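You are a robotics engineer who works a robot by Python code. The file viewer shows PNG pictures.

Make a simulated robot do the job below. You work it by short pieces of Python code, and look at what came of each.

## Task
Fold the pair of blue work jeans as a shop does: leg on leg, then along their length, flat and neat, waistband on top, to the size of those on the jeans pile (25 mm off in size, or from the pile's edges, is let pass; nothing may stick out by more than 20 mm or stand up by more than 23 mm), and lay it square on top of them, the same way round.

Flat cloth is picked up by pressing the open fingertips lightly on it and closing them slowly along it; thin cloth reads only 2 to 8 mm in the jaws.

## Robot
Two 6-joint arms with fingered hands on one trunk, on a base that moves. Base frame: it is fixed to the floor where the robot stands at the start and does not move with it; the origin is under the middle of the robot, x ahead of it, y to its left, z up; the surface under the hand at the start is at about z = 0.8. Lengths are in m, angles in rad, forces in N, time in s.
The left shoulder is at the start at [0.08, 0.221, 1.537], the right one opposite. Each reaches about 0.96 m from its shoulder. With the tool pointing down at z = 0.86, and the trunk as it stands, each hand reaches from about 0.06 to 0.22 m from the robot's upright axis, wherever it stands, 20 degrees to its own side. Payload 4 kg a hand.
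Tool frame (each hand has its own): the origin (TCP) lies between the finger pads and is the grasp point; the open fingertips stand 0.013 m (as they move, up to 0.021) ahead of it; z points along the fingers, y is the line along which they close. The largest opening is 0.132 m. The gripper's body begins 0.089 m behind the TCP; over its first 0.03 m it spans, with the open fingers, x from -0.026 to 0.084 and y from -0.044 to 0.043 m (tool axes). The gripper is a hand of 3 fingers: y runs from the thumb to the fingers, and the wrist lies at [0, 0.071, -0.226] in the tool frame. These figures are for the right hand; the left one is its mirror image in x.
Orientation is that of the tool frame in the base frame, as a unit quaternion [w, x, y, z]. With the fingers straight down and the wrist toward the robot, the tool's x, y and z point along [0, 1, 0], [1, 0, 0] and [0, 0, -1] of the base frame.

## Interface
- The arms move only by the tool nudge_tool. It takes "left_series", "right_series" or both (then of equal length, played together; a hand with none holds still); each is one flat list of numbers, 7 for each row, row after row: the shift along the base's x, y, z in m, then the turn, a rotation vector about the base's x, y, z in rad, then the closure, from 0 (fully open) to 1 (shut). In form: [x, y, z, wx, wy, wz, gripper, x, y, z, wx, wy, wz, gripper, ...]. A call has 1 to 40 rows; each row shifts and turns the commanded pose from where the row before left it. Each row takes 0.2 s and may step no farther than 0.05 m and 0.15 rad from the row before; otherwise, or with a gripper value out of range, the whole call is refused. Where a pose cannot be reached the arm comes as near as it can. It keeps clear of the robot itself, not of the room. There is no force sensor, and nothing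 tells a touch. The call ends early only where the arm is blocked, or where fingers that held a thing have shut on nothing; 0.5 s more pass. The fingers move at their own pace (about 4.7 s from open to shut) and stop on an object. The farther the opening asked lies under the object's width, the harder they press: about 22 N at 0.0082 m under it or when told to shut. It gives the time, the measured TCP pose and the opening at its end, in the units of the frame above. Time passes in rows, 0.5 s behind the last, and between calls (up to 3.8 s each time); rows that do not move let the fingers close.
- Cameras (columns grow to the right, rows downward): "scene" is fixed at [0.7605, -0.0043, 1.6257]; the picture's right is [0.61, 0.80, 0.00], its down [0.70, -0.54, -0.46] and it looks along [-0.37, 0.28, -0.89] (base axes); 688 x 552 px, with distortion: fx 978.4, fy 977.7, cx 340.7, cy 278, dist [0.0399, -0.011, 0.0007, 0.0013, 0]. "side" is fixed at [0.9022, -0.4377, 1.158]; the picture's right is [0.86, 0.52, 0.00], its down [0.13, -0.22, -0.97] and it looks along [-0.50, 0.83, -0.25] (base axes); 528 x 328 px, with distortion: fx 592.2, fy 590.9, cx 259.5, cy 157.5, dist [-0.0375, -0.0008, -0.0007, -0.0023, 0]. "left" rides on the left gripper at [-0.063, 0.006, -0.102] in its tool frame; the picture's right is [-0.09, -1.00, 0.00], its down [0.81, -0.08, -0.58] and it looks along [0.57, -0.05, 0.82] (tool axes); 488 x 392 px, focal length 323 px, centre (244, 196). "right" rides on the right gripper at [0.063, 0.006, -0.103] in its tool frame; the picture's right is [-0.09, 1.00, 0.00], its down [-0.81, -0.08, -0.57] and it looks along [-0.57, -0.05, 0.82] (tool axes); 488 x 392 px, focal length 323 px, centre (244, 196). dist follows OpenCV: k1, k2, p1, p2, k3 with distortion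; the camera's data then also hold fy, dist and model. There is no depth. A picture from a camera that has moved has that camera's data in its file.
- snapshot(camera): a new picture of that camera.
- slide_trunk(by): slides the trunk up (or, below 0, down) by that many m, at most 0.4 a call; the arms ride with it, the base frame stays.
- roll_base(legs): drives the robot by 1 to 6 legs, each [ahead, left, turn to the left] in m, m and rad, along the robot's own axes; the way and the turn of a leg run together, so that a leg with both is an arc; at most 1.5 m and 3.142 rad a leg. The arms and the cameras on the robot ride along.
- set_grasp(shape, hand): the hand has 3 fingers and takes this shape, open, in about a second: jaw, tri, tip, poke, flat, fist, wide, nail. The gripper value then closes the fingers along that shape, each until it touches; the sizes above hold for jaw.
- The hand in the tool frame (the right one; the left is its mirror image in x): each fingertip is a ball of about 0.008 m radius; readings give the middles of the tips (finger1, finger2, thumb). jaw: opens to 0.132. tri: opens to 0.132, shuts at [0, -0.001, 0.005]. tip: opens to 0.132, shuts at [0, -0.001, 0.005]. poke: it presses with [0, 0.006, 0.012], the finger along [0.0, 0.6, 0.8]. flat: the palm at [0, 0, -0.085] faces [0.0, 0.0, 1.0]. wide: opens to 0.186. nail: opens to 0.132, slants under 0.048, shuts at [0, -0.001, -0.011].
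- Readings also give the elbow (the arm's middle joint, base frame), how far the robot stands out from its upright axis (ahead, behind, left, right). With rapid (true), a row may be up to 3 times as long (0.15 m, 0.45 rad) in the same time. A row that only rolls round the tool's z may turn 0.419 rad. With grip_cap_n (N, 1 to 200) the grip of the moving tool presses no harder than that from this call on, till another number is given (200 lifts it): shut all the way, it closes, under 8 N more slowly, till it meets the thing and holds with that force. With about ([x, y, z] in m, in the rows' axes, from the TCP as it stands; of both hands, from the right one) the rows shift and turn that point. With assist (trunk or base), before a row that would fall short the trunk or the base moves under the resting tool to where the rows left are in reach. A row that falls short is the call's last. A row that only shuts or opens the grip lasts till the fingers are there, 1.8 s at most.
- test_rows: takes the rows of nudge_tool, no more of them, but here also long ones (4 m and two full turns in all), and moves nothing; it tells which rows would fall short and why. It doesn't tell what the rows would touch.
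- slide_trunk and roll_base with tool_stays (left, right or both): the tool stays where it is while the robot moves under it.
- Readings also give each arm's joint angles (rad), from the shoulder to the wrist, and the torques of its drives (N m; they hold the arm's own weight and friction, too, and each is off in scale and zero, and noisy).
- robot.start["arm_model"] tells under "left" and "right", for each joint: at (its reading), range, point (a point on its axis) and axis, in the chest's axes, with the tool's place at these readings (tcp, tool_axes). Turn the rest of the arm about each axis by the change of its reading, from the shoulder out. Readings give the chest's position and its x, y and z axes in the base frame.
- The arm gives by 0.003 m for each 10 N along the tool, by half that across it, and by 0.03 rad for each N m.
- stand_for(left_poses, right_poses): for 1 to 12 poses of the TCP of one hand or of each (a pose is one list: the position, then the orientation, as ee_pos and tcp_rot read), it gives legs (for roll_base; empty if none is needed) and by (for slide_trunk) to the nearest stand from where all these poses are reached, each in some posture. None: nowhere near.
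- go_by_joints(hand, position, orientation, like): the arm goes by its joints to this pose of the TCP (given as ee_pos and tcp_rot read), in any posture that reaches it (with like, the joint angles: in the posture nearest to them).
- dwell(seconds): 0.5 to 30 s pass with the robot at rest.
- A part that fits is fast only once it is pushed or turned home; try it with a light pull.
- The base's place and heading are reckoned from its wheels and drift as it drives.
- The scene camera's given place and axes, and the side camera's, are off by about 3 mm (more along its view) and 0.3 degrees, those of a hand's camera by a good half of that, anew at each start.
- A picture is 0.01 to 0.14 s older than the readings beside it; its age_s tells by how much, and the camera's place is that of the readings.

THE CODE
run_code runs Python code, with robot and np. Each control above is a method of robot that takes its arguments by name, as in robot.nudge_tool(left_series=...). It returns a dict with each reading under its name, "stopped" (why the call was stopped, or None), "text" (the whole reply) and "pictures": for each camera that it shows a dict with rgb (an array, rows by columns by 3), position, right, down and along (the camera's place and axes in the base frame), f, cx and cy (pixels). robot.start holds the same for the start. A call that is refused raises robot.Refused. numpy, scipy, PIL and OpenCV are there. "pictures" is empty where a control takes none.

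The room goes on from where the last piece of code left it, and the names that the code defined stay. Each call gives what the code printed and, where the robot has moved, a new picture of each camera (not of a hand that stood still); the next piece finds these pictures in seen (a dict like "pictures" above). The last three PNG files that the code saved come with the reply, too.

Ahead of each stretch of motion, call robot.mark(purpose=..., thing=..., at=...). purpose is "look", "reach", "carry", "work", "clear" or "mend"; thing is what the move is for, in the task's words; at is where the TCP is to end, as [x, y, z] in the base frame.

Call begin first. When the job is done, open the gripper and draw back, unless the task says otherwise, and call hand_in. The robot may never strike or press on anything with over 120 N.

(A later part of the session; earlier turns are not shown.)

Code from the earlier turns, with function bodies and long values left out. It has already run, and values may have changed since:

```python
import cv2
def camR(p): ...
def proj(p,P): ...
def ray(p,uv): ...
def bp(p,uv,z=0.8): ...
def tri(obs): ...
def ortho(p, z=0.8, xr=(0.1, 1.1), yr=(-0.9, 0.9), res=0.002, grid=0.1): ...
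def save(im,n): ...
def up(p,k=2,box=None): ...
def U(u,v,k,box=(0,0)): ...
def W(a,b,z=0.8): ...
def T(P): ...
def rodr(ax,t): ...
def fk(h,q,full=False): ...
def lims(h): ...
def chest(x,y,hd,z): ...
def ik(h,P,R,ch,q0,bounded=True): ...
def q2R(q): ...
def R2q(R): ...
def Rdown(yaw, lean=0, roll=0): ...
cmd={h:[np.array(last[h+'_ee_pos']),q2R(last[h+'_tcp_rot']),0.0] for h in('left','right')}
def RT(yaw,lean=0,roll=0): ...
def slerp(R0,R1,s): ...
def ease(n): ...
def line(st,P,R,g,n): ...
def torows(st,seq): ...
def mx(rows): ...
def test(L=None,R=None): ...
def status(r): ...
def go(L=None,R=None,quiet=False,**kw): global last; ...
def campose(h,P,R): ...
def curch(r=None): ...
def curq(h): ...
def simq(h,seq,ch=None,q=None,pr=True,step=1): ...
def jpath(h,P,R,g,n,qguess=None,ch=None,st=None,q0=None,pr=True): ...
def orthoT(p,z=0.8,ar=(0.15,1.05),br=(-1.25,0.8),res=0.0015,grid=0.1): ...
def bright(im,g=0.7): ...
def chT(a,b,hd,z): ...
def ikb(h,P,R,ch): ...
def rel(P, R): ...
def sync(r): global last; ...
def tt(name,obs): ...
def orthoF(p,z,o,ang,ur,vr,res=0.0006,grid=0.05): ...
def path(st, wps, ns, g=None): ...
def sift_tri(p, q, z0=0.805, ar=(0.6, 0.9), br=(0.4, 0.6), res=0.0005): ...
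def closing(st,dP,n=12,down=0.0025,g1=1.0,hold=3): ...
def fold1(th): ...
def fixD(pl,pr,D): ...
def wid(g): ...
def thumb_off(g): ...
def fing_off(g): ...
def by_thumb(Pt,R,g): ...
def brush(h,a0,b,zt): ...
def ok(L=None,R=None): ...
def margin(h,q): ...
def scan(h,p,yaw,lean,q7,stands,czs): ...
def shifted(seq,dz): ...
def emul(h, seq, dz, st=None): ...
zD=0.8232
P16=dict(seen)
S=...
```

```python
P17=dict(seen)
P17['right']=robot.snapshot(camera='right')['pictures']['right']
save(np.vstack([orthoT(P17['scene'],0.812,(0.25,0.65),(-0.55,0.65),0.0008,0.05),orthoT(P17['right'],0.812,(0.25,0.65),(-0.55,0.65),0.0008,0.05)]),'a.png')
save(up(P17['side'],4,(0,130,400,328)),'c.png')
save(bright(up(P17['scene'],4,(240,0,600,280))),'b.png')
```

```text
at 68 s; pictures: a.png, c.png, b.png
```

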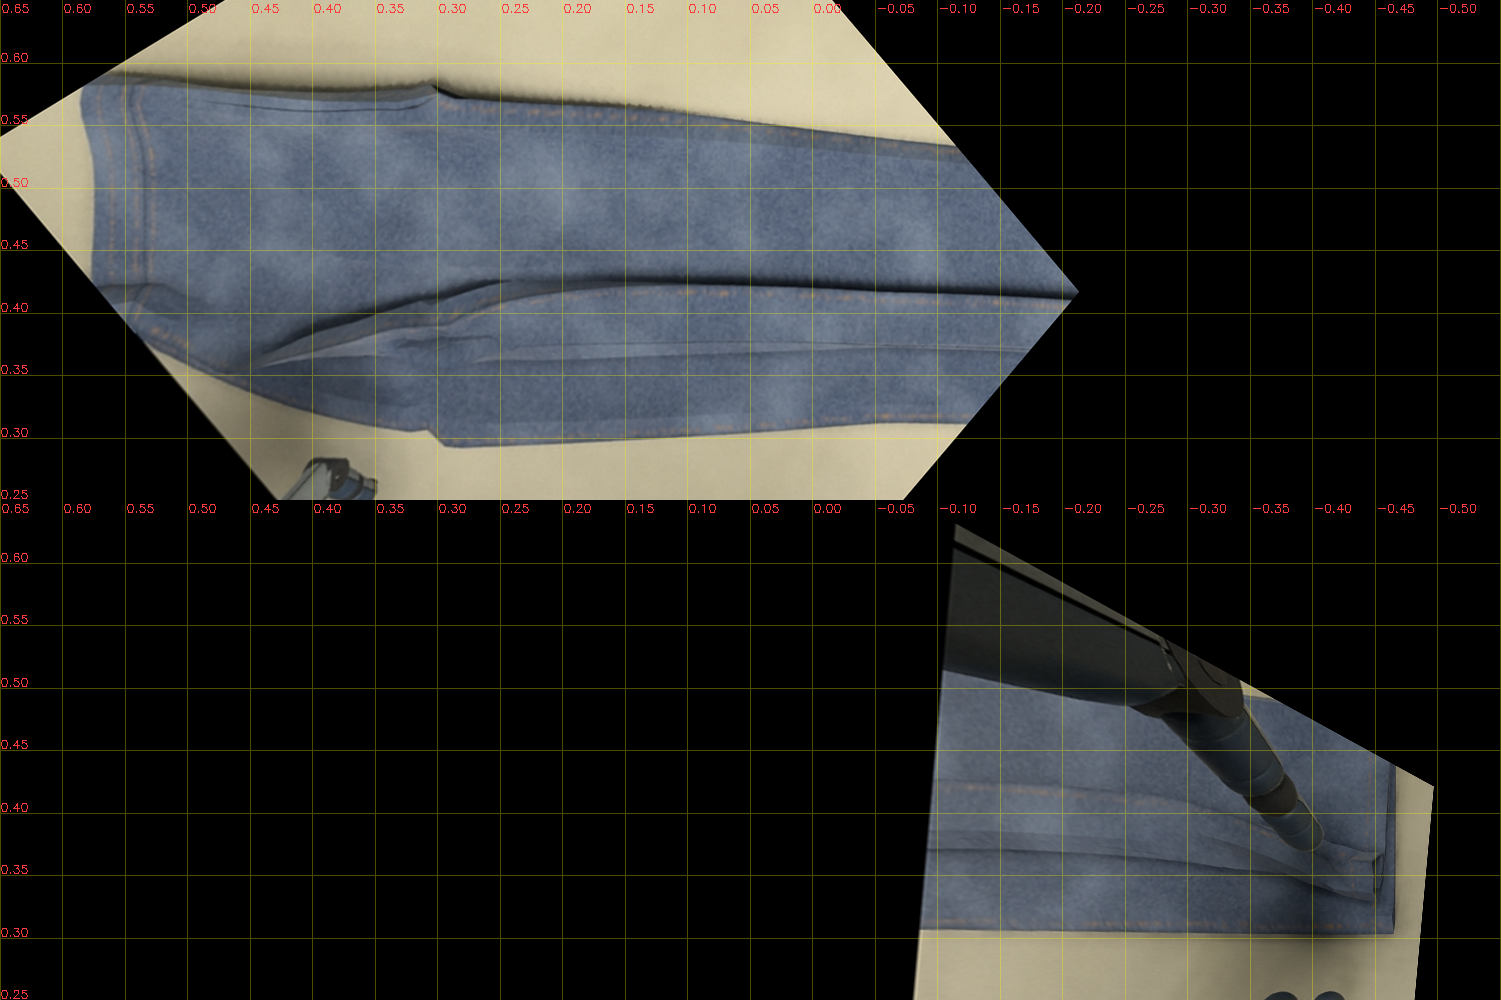

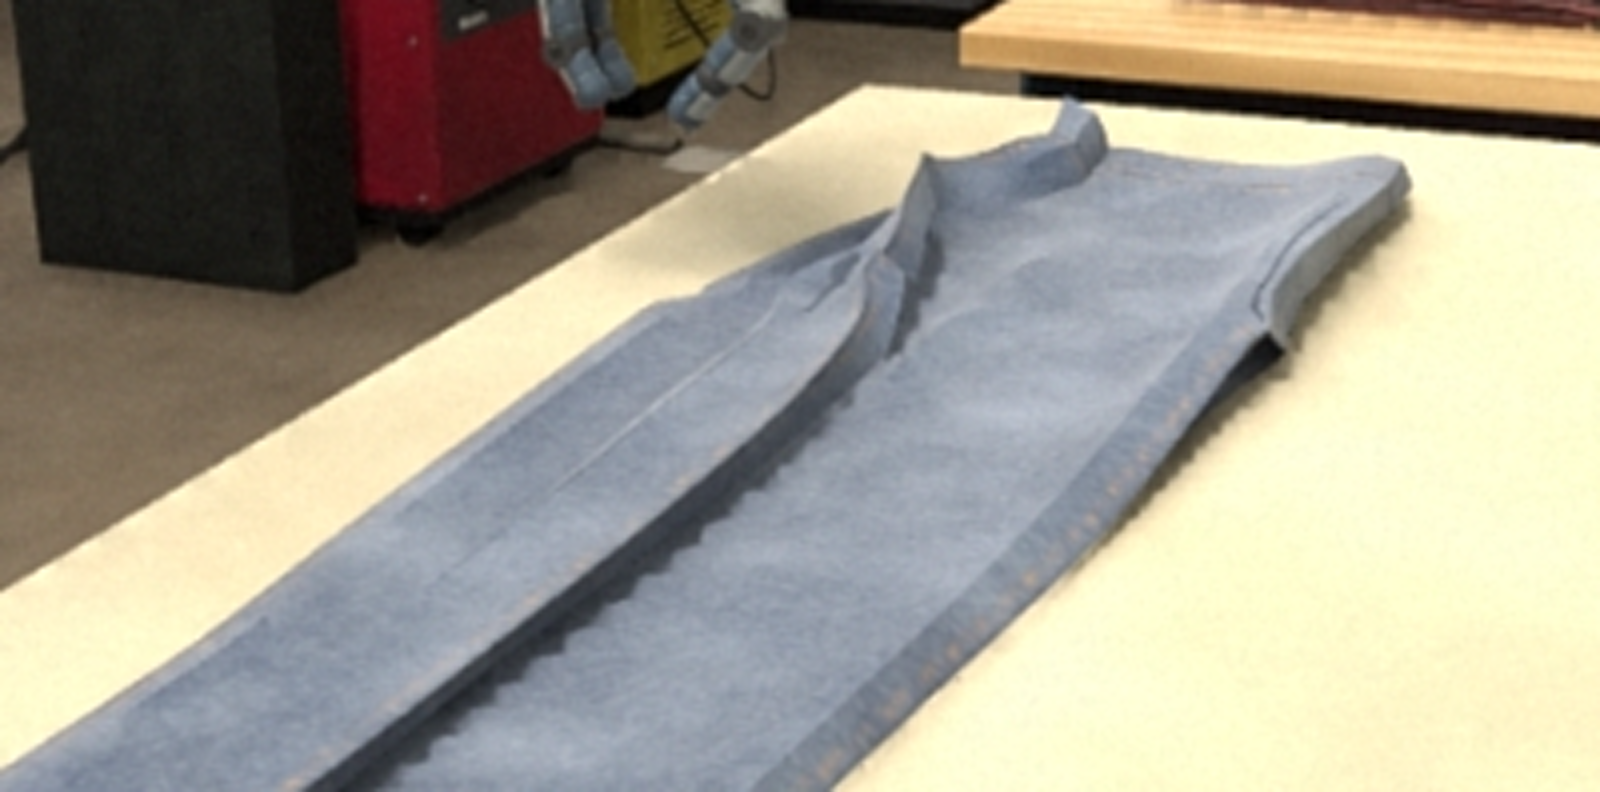

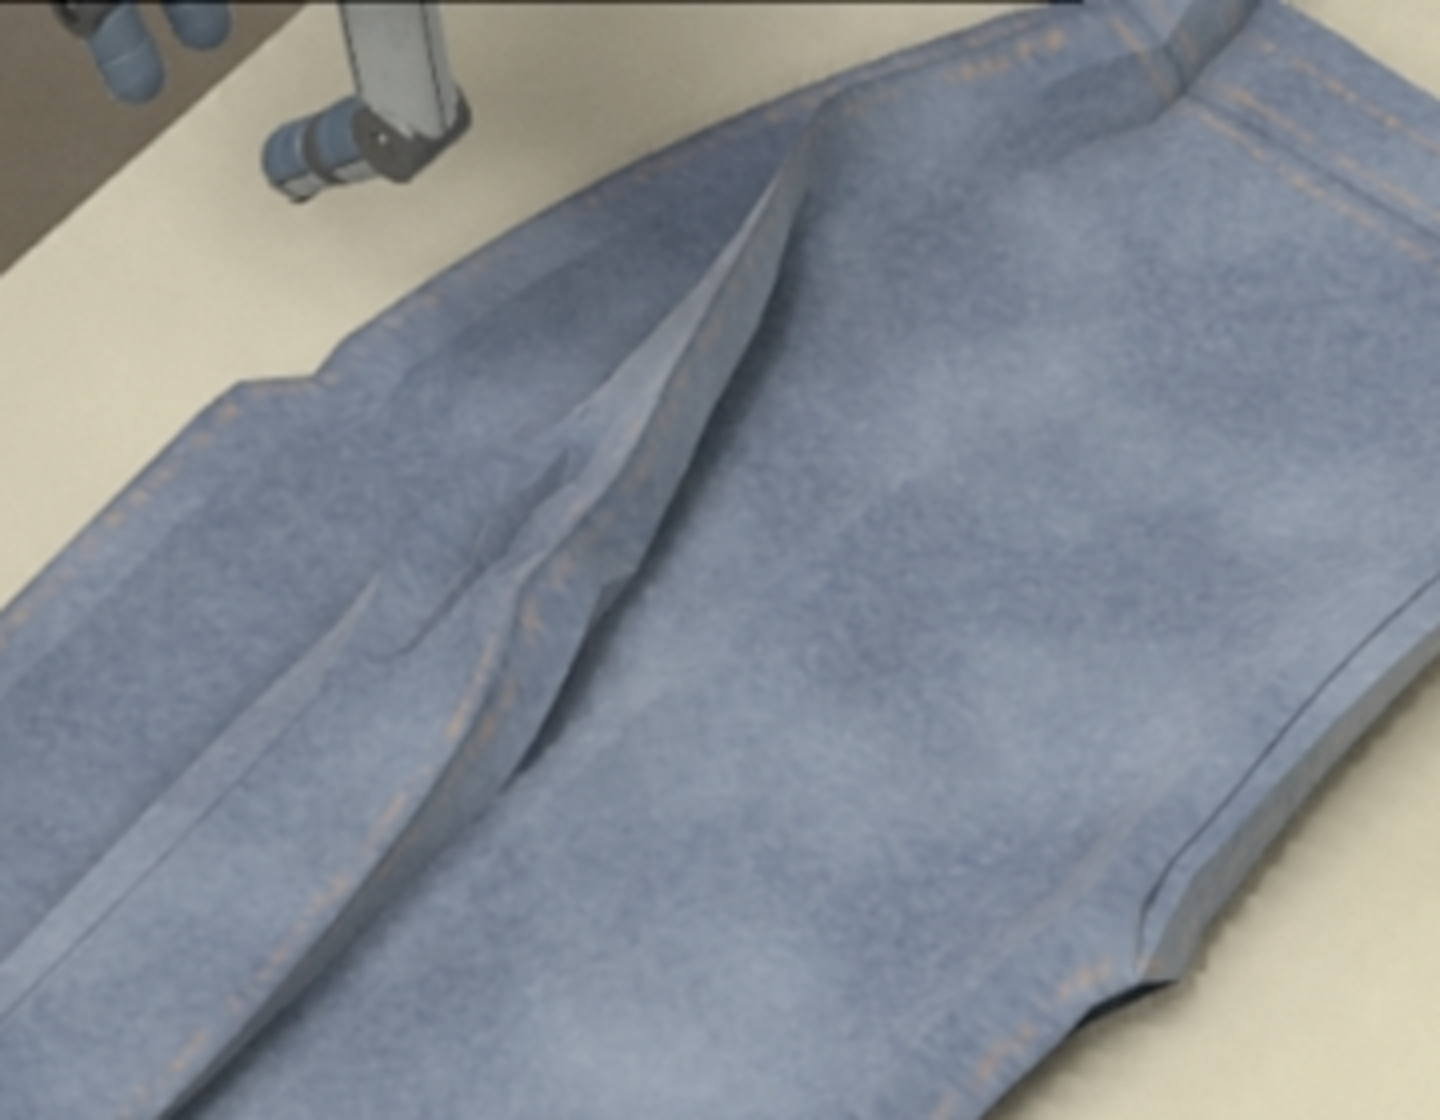

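```python
sc=P17['scene']; sd=P17['side']
# edge in the scene picture: last bright pixel before the dark band, going toward +a
o=orthoT(sc,0.812,(0.38,0.46),(-0.2,0.3),0.0005,0).astype(float).mean(2)
pts=[]
for b in np.arange(-0.15,0.21,0.05):
    c=int((0.3-b)/0.0005); col=o[:,c-6:c+6].mean(1); k=col.argmin(); d=np.diff(col[k:k+25]); j=k+d.argmax()+0.5
    pts.append((0.46-j*0.0005,b))
pts=np.array(pts); print(pts.T)
uv=proj(sc,[W(a,b,0.812) for a,b in pts])
im=up(sd,6,(40,200,260,328)).copy()
for z,colr in ((0.812,(255,0,0)),(0.820,(0,255,0)),(0.828,(255,255,0)),(0.836,(0,255,255))):
    q=(proj(sd,bp(sc,uv,z))-[40,200]+0.5)*6-0.5
    for x,y in q: cv2.circle(im,(int(x),int(y)),3,colr,-1)
save(im,'a.png')
print(T(bp(sc,uv,0.82)).T)
save(bright(up(P17['right'],4,(80,30,330,392))),'b.png')
```

```text
[[ 0.4138  0.4158  0.4173  0.4198  0.4218  0.4228  0.4213  0.4168]
 [-0.15   -0.1    -0.05    0.      0.05    0.1     0.15    0.2   ]]
[[ 0.417   0.419   0.4205  0.423   0.425   0.4259  0.4244  0.42  ]
 [-0.1502 -0.1007 -0.0512 -0.0017  0.0478  0.0974  0.1469  0.1964]
 [ 0.82    0.82    0.82    0.82    0.82    0.82    0.82    0.82  ]]
at 68 s; pictures: a.png, b.png
```

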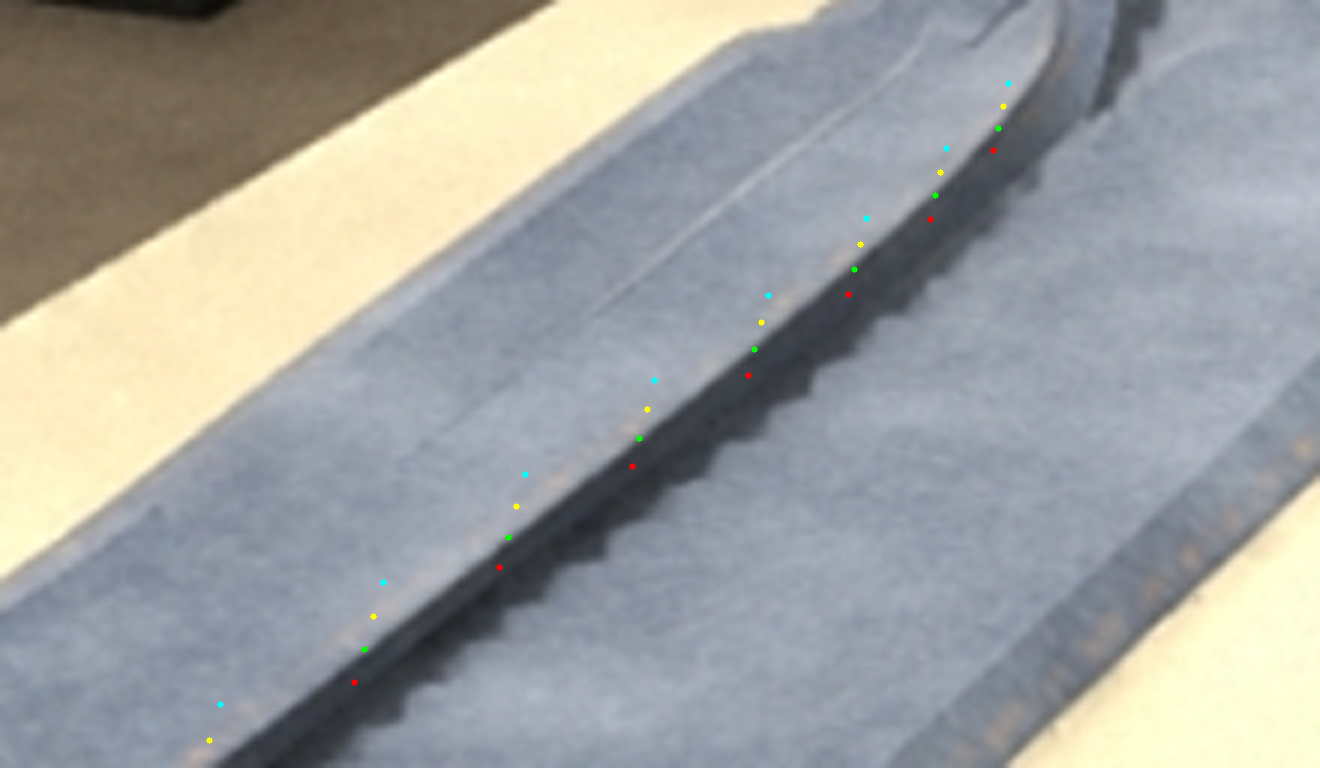

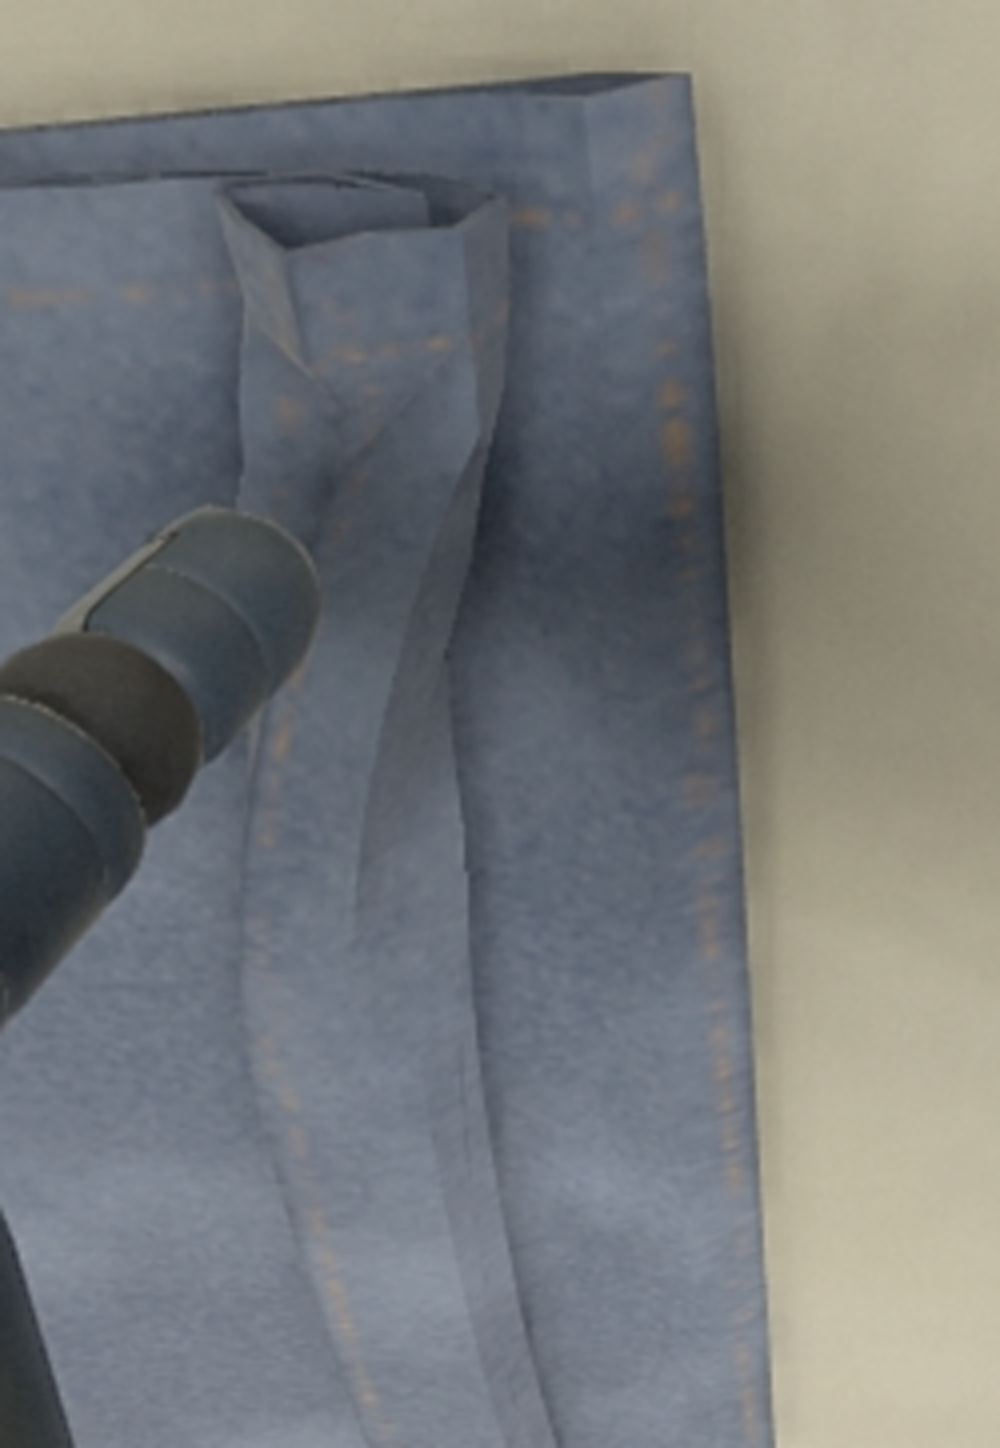

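```python
zS=0.8250
bl,br=0.215,-0.225
L=path(cmd['left'],[(W(0.40,0.25,0.905),RT(125,3),0.3),(W(0.455,bl,0.875),RT(90,0),0.0),(W(0.455,bl,0.84),RT(90,0),0.0)],[8,7,3])
R=path(cmd['right'],[(W(0.39,-0.32,0.90),RT(235,0),0.2),(W(0.447,br,0.875),RT(270,0),0.0),(W(0.447,br,0.84),RT(270,0),0.0)],[8,7,3])
L2=path(list(L[-1]),[(W(0.452,bl,zS),RT(90,0),0),(W(0.30,bl,zS),RT(90,0),0),(W(0.28,bl,0.84),RT(90,0),0),(W(0.30,bl+0.02,0.90),RT(90,0),0)],[2,12,2,3])
R2=path(list(R[-1]),[(W(0.444,br,zS),RT(270,0),0),(W(0.305,br,zS),RT(270,0),0),(W(0.285,br,0.84),RT(270,0),0),(W(0.30,br-0.02,0.90),RT(270,0),0)],[2,12,2,3])
simq('left',L+L2,step=6); simq('right',R+R2,step=6)
ok(L+L2,R+R2)
```

```text
0 [ 0.31 -0.33  2.03  0.24 -1.25  2.66] 0.0000
6 [ 0.24 -0.13  1.85  0.55 -1.43  2.07] 0.0000
12 [ 0.16  0.08  1.56  0.69 -1.62  1.63] 0.0000
18 [ 0.16  0.15  1.3   0.69 -1.58  1.38] 0.0000
24 [ 0.18  0.02  1.45  0.69 -1.61  1.37] 0.0000
30 [ 0.23 -0.22  1.69  0.68 -1.64  1.33] 0.0000
36 [ 0.31 -0.26  1.94  0.69 -1.86  1.41] 0.0000
0 [ 0.75 -0.21  1.88  0.55 -1.23  2.2 ] 0.0000
6 [ 0.49 -0.09  1.79  0.67 -1.52  1.83] 0.0000
12 [ 0.21  0.07  1.57  0.7  -1.65  1.59] 0.0000
18 [ 0.17  0.13  1.33  0.68 -1.6   1.37] 0.0000
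24 [ 0.19  0.01  1.46  0.68 -1.62  1.36] 0.0000
30 [ 0.25 -0.21  1.68  0.67 -1.66  1.32] 0.0000
36 [ 0.33 -0.25  1.94  0.69 -1.87  1.39] 0.0000
L 37 (np.float64(0.0301), np.float64(0.117))
R 37 (np.float64(0.0289), np.float64(0.12))
every row is in reach
at 68 s; pictures: scene, side
```

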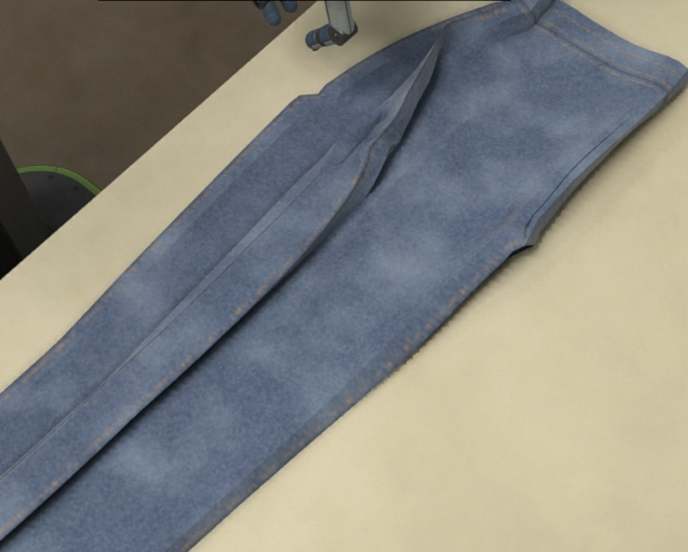

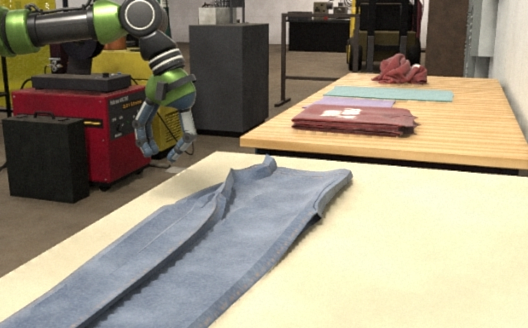

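```python
L2=path(list(L[-1]),[(W(0.452,bl,zS),RT(90,0),0),(W(0.38,bl,zS),RT(90,0),0)],[2,7])
R2=path(list(R[-1]),[(W(0.444,br,zS),RT(270,0),0),(W(0.378,br,zS),RT(270,0),0)],[2,7])
robot.mark(purpose='mend',thing='turned-back edge of the upper leg: stroke it out',at=list(R2[-1][0]))
r=go(L+L2,R+R2)
```

```text
t 74.3 stopped None base [-0.0462, -0.0083, 0.214] chest [-0.0447, -0.0096, 1.4993]
left abz [0.3805 0.2151 0.8248] err [ 0.0005  0.0001 -0.0002] rot [0.002 0.    0.006] w 0.131 q [0.187, -0.059, 0.0, 1.531, 0.684, -1.607, 1.367] 
   tq [-0.94, 6.78, 0.11, 5.78, 0.33, -0.26, -0.12] tips [[-0.0117, 0.0737, 0.0057], [0.0123, 0.0738, 0.0047], [-0.0003, -0.0744, 0.0031]]
right abz [ 0.3775 -0.2251  0.8248] err [-0.0005 -0.0001 -0.0002] rot [-0.     0.002  0.002] w 0.1321 q [0.211, -0.058, 0.0, 1.529, 0.681, -1.632, 1.34] 
   tq [-0.05, 11.48, -0.74, 6.7, 0.23, -0.14, -0.15] tips [[0.0115, 0.074, 0.0054], [-0.0121, 0.0741, 0.005], [0.0008, -0.0752, 0.0047]]
at 74 s; pictures: scene, right, left, side
```

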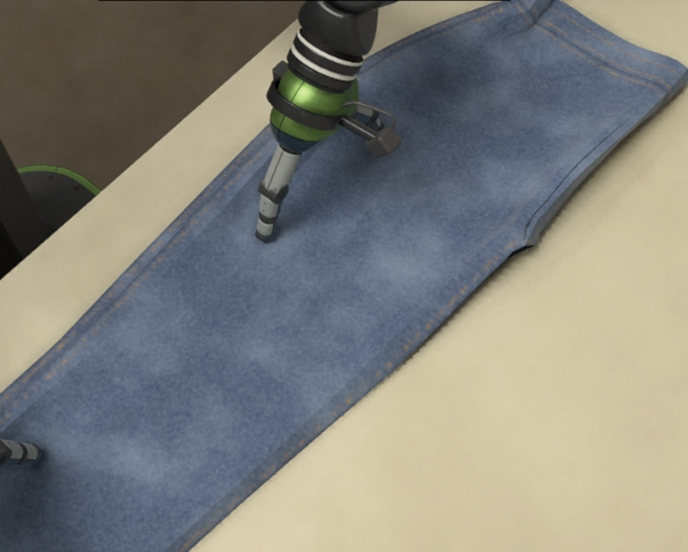

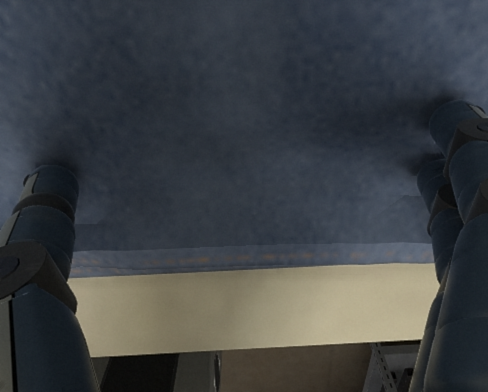

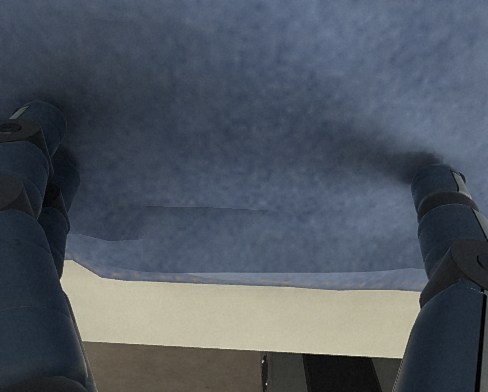

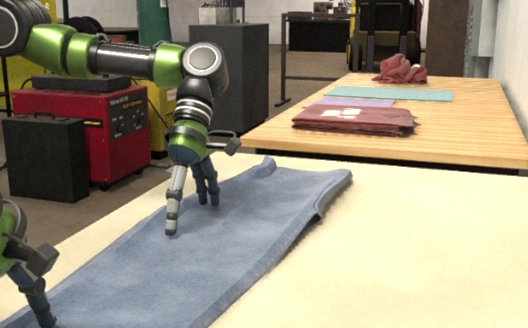

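```python
P18=dict(seen)
L=path(cmd['left'],[(W(0.385,0.235,0.865),RT(90,0),0.1),(W(0.44,0.42,0.905),RT(100,0),0.45),(W(0.47,0.515,0.90),RT(110,0),0.6)],[3,6,5])
R=path(cmd['right'],[(W(0.38,-0.24,0.865),RT(270,0),0.1),(W(0.39,-0.36,0.90),RT(270,3),0.45),(W(0.395,-0.43,0.90),RT(270,3),0.6)],[3,6,5])
simq('left',L,step=6); simq('right',R,step=6)
if ok(L,R):
    robot.mark(purpose='reach',thing='hems of the jeans, and the standing waistband corner',at=list(R[-1][0]))
    r=go(L,R)
```

```text
0 [ 0.2  -0.05  1.57  0.69 -1.66  1.39] 0.0000
6 [ 0.5   0.14  1.52  0.68 -1.88  1.33] 0.0000
12 [ 0.7   0.46  1.08  0.66 -1.79  1.25] 0.0000
13 [ 0.72  0.5   1.    0.66 -1.75  1.24] 0.0000
0 [ 0.21 -0.05  1.58  0.68 -1.67  1.38] 0.0000
6 [ 0.42  0.02  1.66  0.64 -1.91  1.3 ] 0.0000
12 [ 0.61  0.17  1.49  0.57 -2.    1.12] 0.0000
13 [ 0.63  0.19  1.47  0.56 -2.01  1.1 ] 0.0007
L 14 (np.float64(0.0404), np.float64(0.035))
R 14 (np.float64(0.0251), np.float64(0.009))
every row is in reach
t 78.9 stopped None base [-0.0461, -0.0083, 0.214] chest [-0.0434, -0.0088, 1.4993]
left abz [0.4701 0.5149 0.8996] err [ 0.0001 -0.0001 -0.0004] rot [-0.003 -0.005 -0.001] w 0.0526 q [0.724, 0.48, 0.0, 1.031, 0.661, -1.759, 1.239] 
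   tq [-0.61, 15.77, -0.16, 6.23, 0.4, -0.33, -0.11] tips [[-0.0117, 0.0337, 0.0049], [0.0117, 0.0336, 0.0046], [-0.0014, -0.035, 0.0042]]
right abz [ 0.3944 -0.4303  0.8999] err [-0.0006 -0.0003 -0.0001] rot [0.002 0.004 0.002] w 0.0522 q [0.639, 0.185, 0.0, 1.473, 0.564, -2.016, 1.082] 
   tq [0.98, 17.51, -0.71, 7.2, 0.14, -0.21, 0.04] tips [[0.0119, 0.0342, 0.0053], [-0.0123, 0.0335, 0.0045], [0.0, -0.034, 0.004]]
at 79 s; pictures: scene, right, left, side
```

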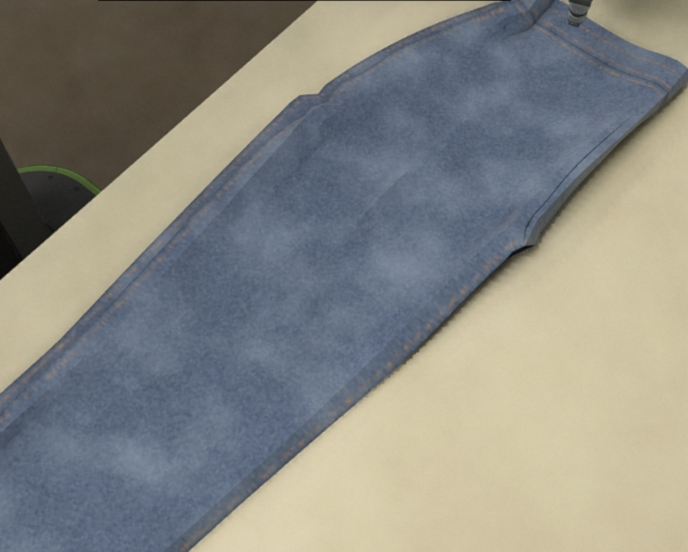

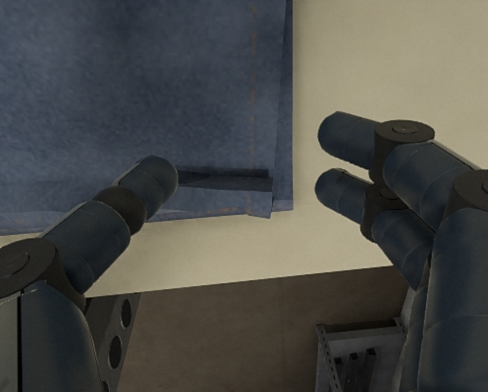

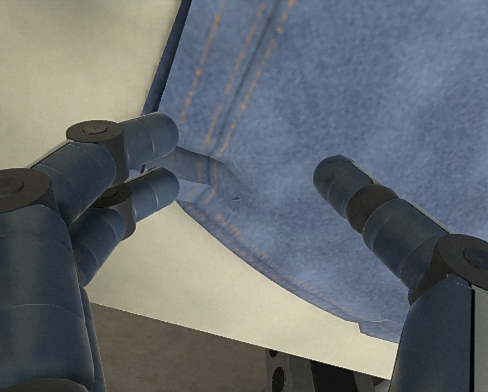

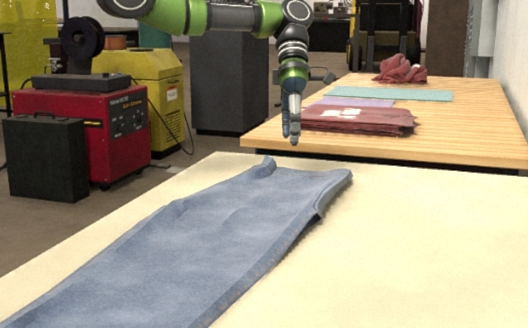

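```python
P19=dict(seen)
save(np.hstack([bright(up(P19['right'],5,(140,120,320,260))),bright(up(P19['left'],5,(120,110,300,250)))]),'a.png')
save(np.vstack([orthoT(P19['scene'],0.809,(0.25,0.65),(-0.55,0.65),0.0008,0.05),np.maximum(orthoT(P19['right'],0.807,(0.25,0.65),(-0.55,0.65),0.0008,0.05),orthoT(P19['left'],0.809,(0.25,0.65),(-0.55,0.65),0.0008,0.05))]),'b.png')
save(up(P19['side'],8,(160,140,370,260)),'c.png')
```

```text
at 79 s; pictures: a.png, b.png, c.png
```

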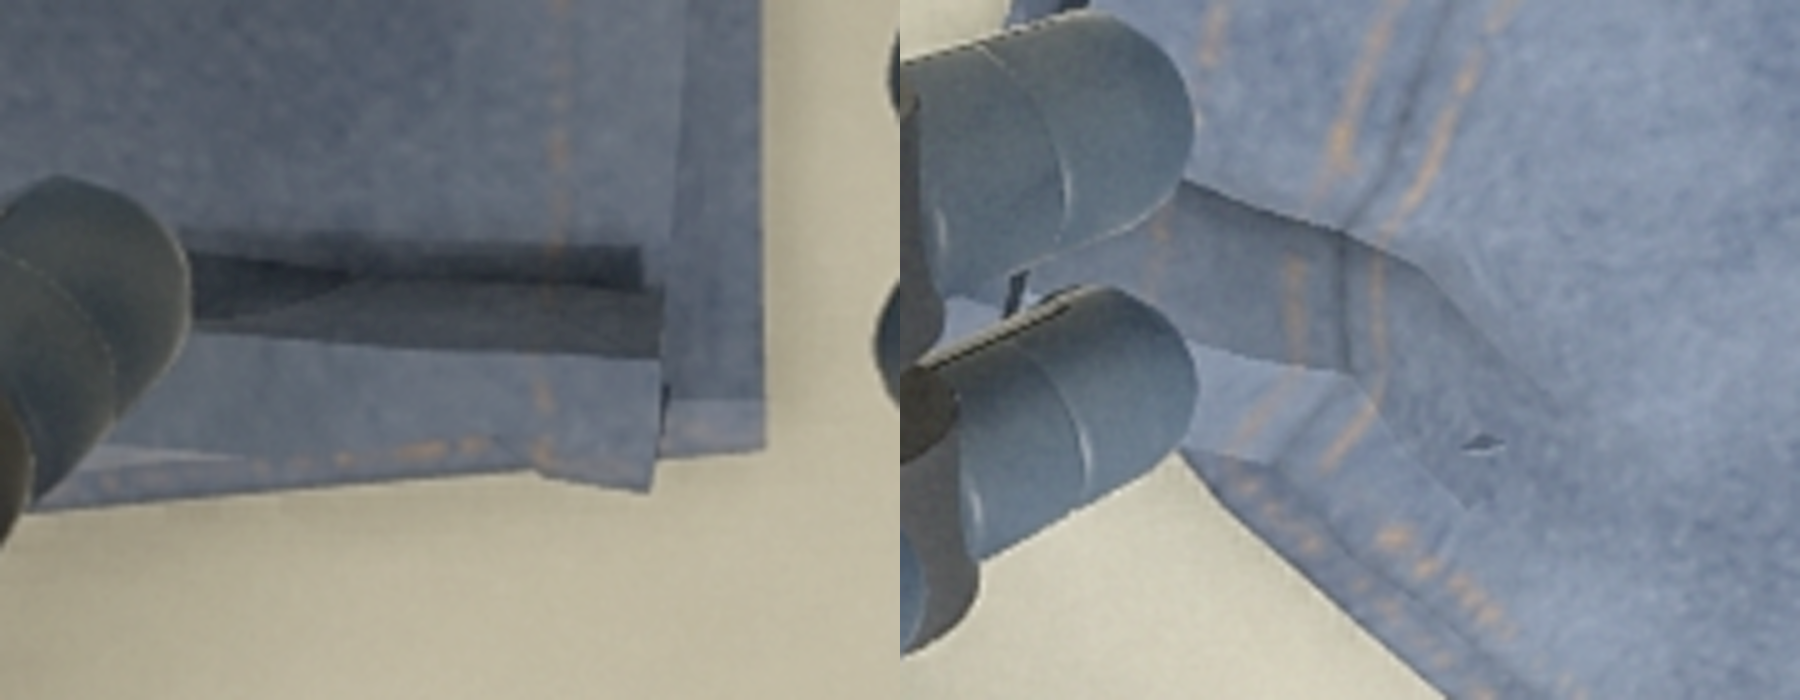

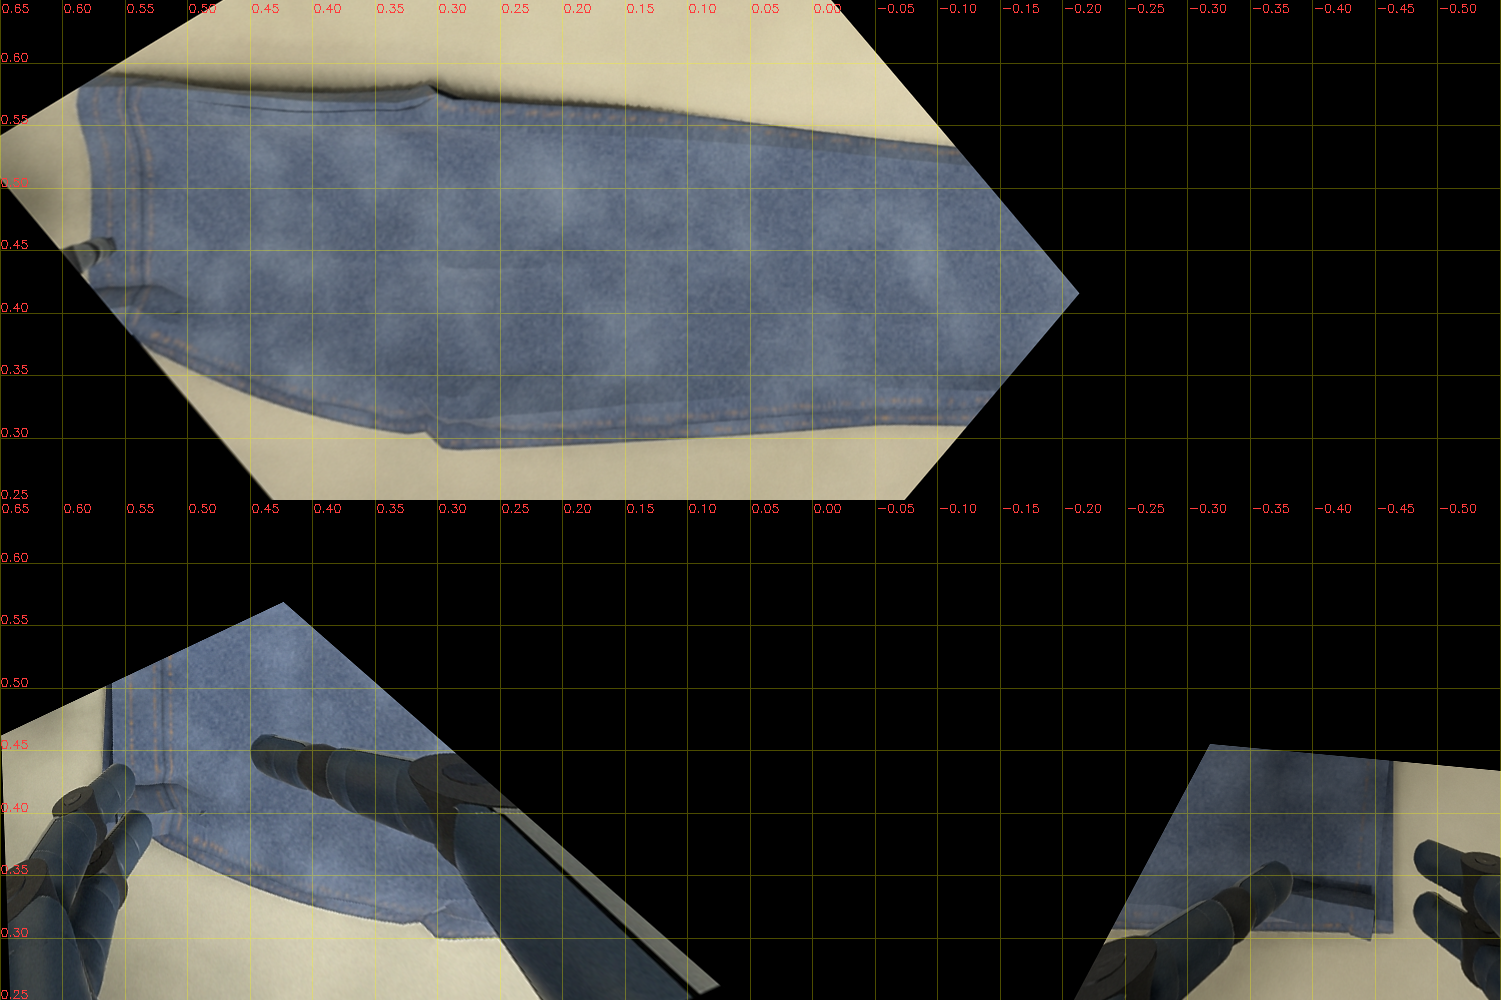

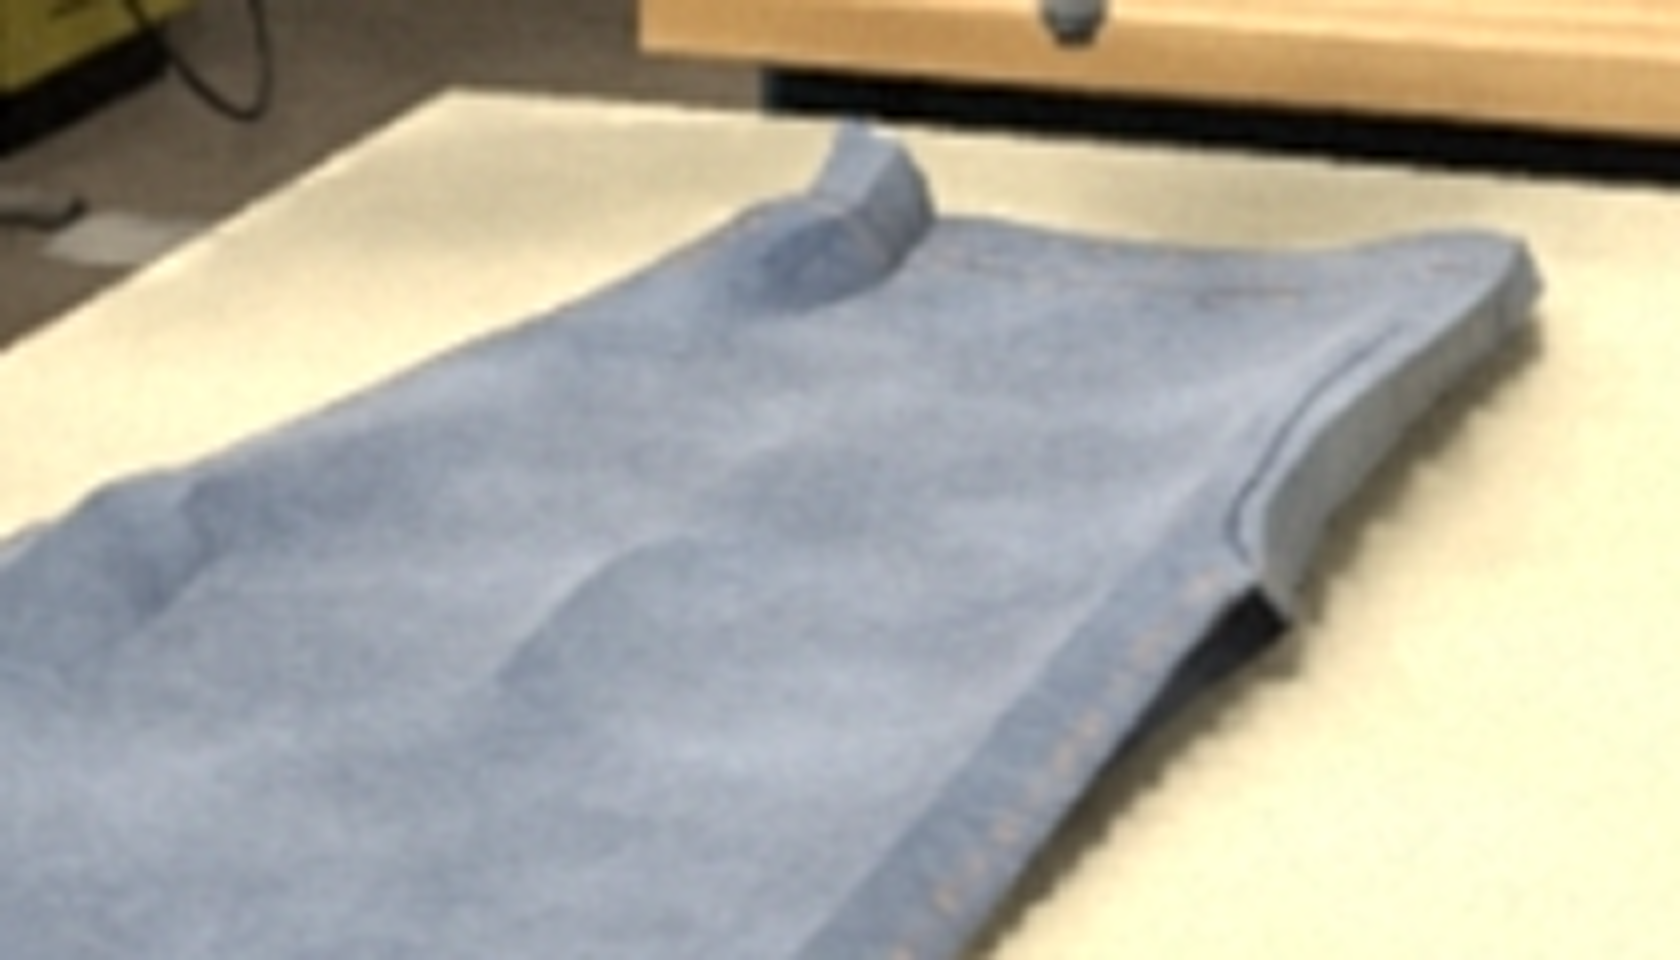

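```python
Rl_=RT(110,0); Rr_=RT(255,2)
L=path(cmd['left'],[(W(0.44,0.535,0.858),Rl_,0.85),(W(0.418,0.537,0.835),Rl_,0.85),(W(0.400,0.537,0.8225),Rl_,0.85),(W(0.398,0.537,0.822),Rl_,0.85),(W(0.402,0.535,0.86),Rl_,0.85),(W(0.45,0.51,0.91),RT(100,0),0.6)],[5,2,3,2,3,4])
R=path(cmd['right'],[(W(0.355,-0.42,0.855),Rr_,0.8),(W(0.336,-0.42,0.833),Rr_,0.8),(W(0.322,-0.42,0.8225),Rr_,0.8),(W(0.320,-0.42,0.822),Rr_,0.8),(W(0.325,-0.42,0.855),Rr_,0.75),(W(0.385,-0.435,0.875),RT(262,3),0.6)],[5,2,3,2,3,4])
simq('left',L,step=4); simq('right',R,step=4); ok(L,R)
for cz in (1.4993,1.53,1.55):
    ch=(curch()[0]*[1,1,0]+[0,0,cz],curch()[1])
    for yaw,lean in ((270,-6),(270,-10),(262,-8)):
        q,e=ik('right',W(0.395,-0.44,0.82),RT(yaw,lean),ch,curq('right')); print(cz,yaw,lean,q.round(2),round(e,4))
```

```text
0 [ 0.73  0.5   0.98  0.65 -1.74  1.22] 0.0000
4 [ 0.78  0.5   0.88  0.63 -1.69  1.11] 0.0000
8 [ 0.84  0.45  0.85  0.61 -1.66  1.03] 0.0000
12 [ 0.84  0.43  0.9   0.61 -1.69  1.04] 0.0000
16 [ 0.8   0.42  1.09  0.61 -1.85  1.11] 0.0000
18 [ 0.73  0.46  1.09  0.62 -1.9   1.12] 0.0000
0 [ 0.64  0.17  1.48  0.58 -1.98  1.12] 0.0000
4 [ 0.7   0.06  1.5   0.61 -1.83  1.21] 0.0000
8 [ 0.75  0.02  1.46  0.59 -1.79  1.12] 0.0000
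12 [ 0.75  0.    1.49  0.59 -1.8   1.12] 0.0000
16 [ 0.71  0.05  1.55  0.59 -1.9   1.17] 0.0000
18 [ 0.66  0.16  1.44  0.58 -1.9   1.15] 0.0000
L 19 (np.float64(0.0231), np.float64(0.044))
R 19 (np.float64(0.0224), np.float64(0.052))
every row is in reach
1.4993 270 -6 [ 0.71  0.33  0.99  0.6  -1.86  0.88] 0.0
1.4993 270 -10 [ 0.73  0.38  0.9   0.64 -1.88  0.84] 0.0
1.4993 262 -8 [ 0.74  0.31  1.01  0.68 -1.81  0.97] 0.0
1.53 270 -6 [ 0.71  0.38  0.81  0.59 -1.75  0.8 ] 0.0
1.53 270 -10 [ 0.73  0.45  0.69  0.62 -1.77  0.76] 0.0
1.53 262 -8 [ 0.74  0.37  0.83  0.67 -1.72  0.89] 0.0
1.55 270 -6 [ 0.71  0.44  0.66  0.58 -1.67  0.75] 0.0
1.55 270 -10 [ 0.73  0.53  0.47  0.61 -1.66  0.68] 0.0
1.55 262 -8 [ 0.74  0.42  0.68  0.66 -1.64  0.83] 0.0
at 79 s; pictures: scene, side
```

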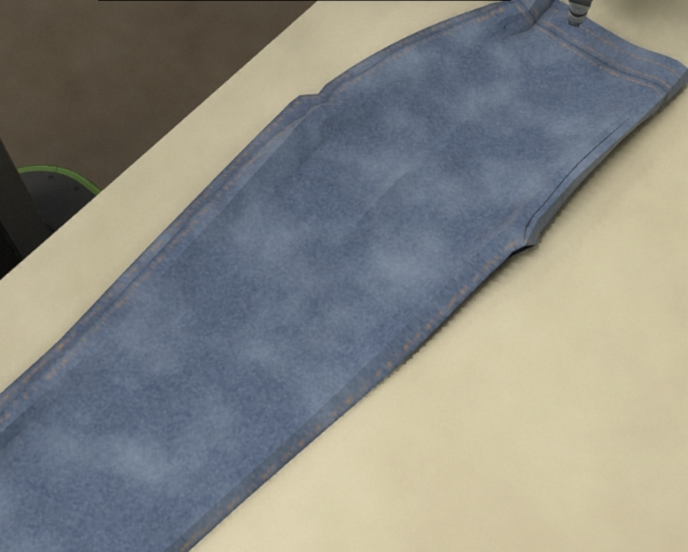

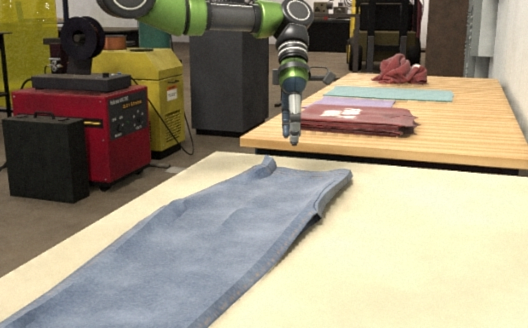

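```python
robot.mark(purpose='work',thing='jeans: press the waistband corner and the hem corner flat',at=list(W(0.320,-0.42,0.822)))
r=go(L,R)
```

```text
t 84.0 stopped None base [-0.0461, -0.0083, 0.214] chest [-0.0432, -0.0089, 1.4993]
left abz [0.4502 0.5098 0.9101] err [ 0.0002 -0.0002  0.0001] rot [-0.004 -0.001  0.003] w 0.0518 q [0.731, 0.452, 0.0, 1.108, 0.623, -1.906, 1.126] 
   tq [-0.13, 15.1, -0.14, 6.28, 0.32, -0.45, -0.14] tips [[-0.0117, 0.0337, 0.0049], [0.0117, 0.0336, 0.0046], [-0.0014, -0.035, 0.0042]]
right abz [ 0.3858 -0.4352  0.8747] err [ 0.0008 -0.0002 -0.0003] rot [-0.002 -0.004 -0.001] w 0.0518 q [0.67, 0.154, 0.0, 1.442, 0.581, -1.895, 1.143] 
   tq [0.27, 16.8, -1.17, 6.26, 0.21, -0.06, -0.07] tips [[0.012, 0.0346, 0.006], [-0.0123, 0.0335, 0.0045], [-0.0004, -0.0363, 0.0043]]
at 84 s; pictures: scene, right, left, side
```

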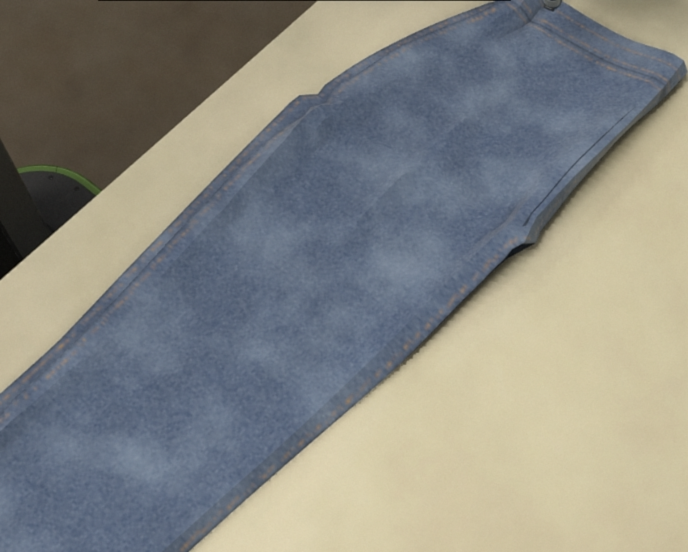

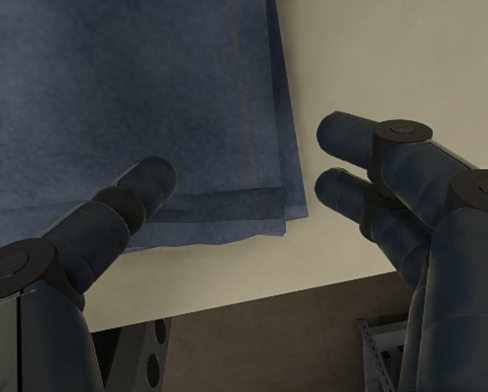

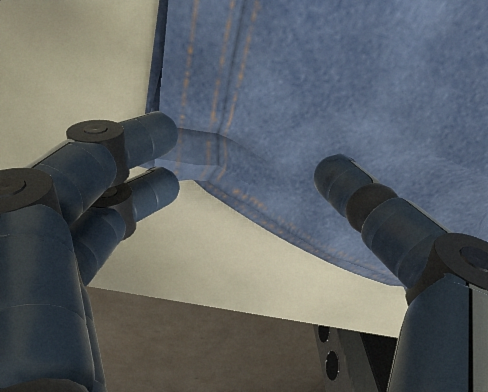

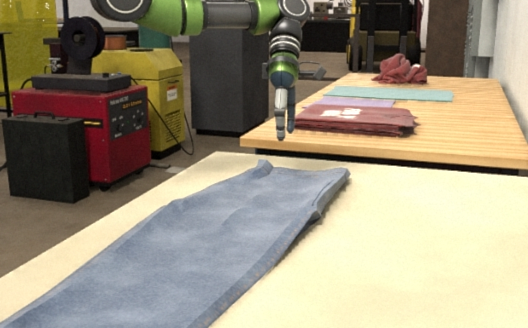

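```python
P20=dict(seen)
save(np.vstack([orthoT(P20['scene'],0.809,(0.25,0.65),(-0.55,0.65),0.0008,0.05),np.maximum(orthoT(P20['right'],0.807,(0.25,0.65),(-0.55,0.65),0.0008,0.05),orthoT(P20['left'],0.809,(0.25,0.65),(-0.55,0.65),0.0008,0.05))]),'b.png')
save(up(P20['side'],8,(160,140,370,260)),'c.png')
save(np.hstack([bright(up(P20['right'],4,(120,0,340,270))),bright(up(P20['left'],4,(110,0,330,270)))]),'a.png')
print(T(bp(P20['right'],[(308,216),(276,0)],0.803)),T(bp(P20['right'],[(285,234),(267,0)],0.808)))
print(T(bp(P20['left'],[(158,0),(146,112)],0.803)),T(bp(P20['left'],[(167,0),(159,110)],0.81)))
```

```text
[[ 0.3002 -0.4643  0.803 ]
 [ 0.4317 -0.4651  0.803 ]] [[ 0.2929 -0.4461  0.808 ]
 [ 0.4331 -0.4606  0.808 ]]
[[0.4839 0.5691 0.803 ]
 [0.4172 0.5691 0.803 ]] [[0.4861 0.5631 0.81  ]
 [0.4239 0.5597 0.81  ]]
at 84 s; pictures: b.png, c.png, a.png
```

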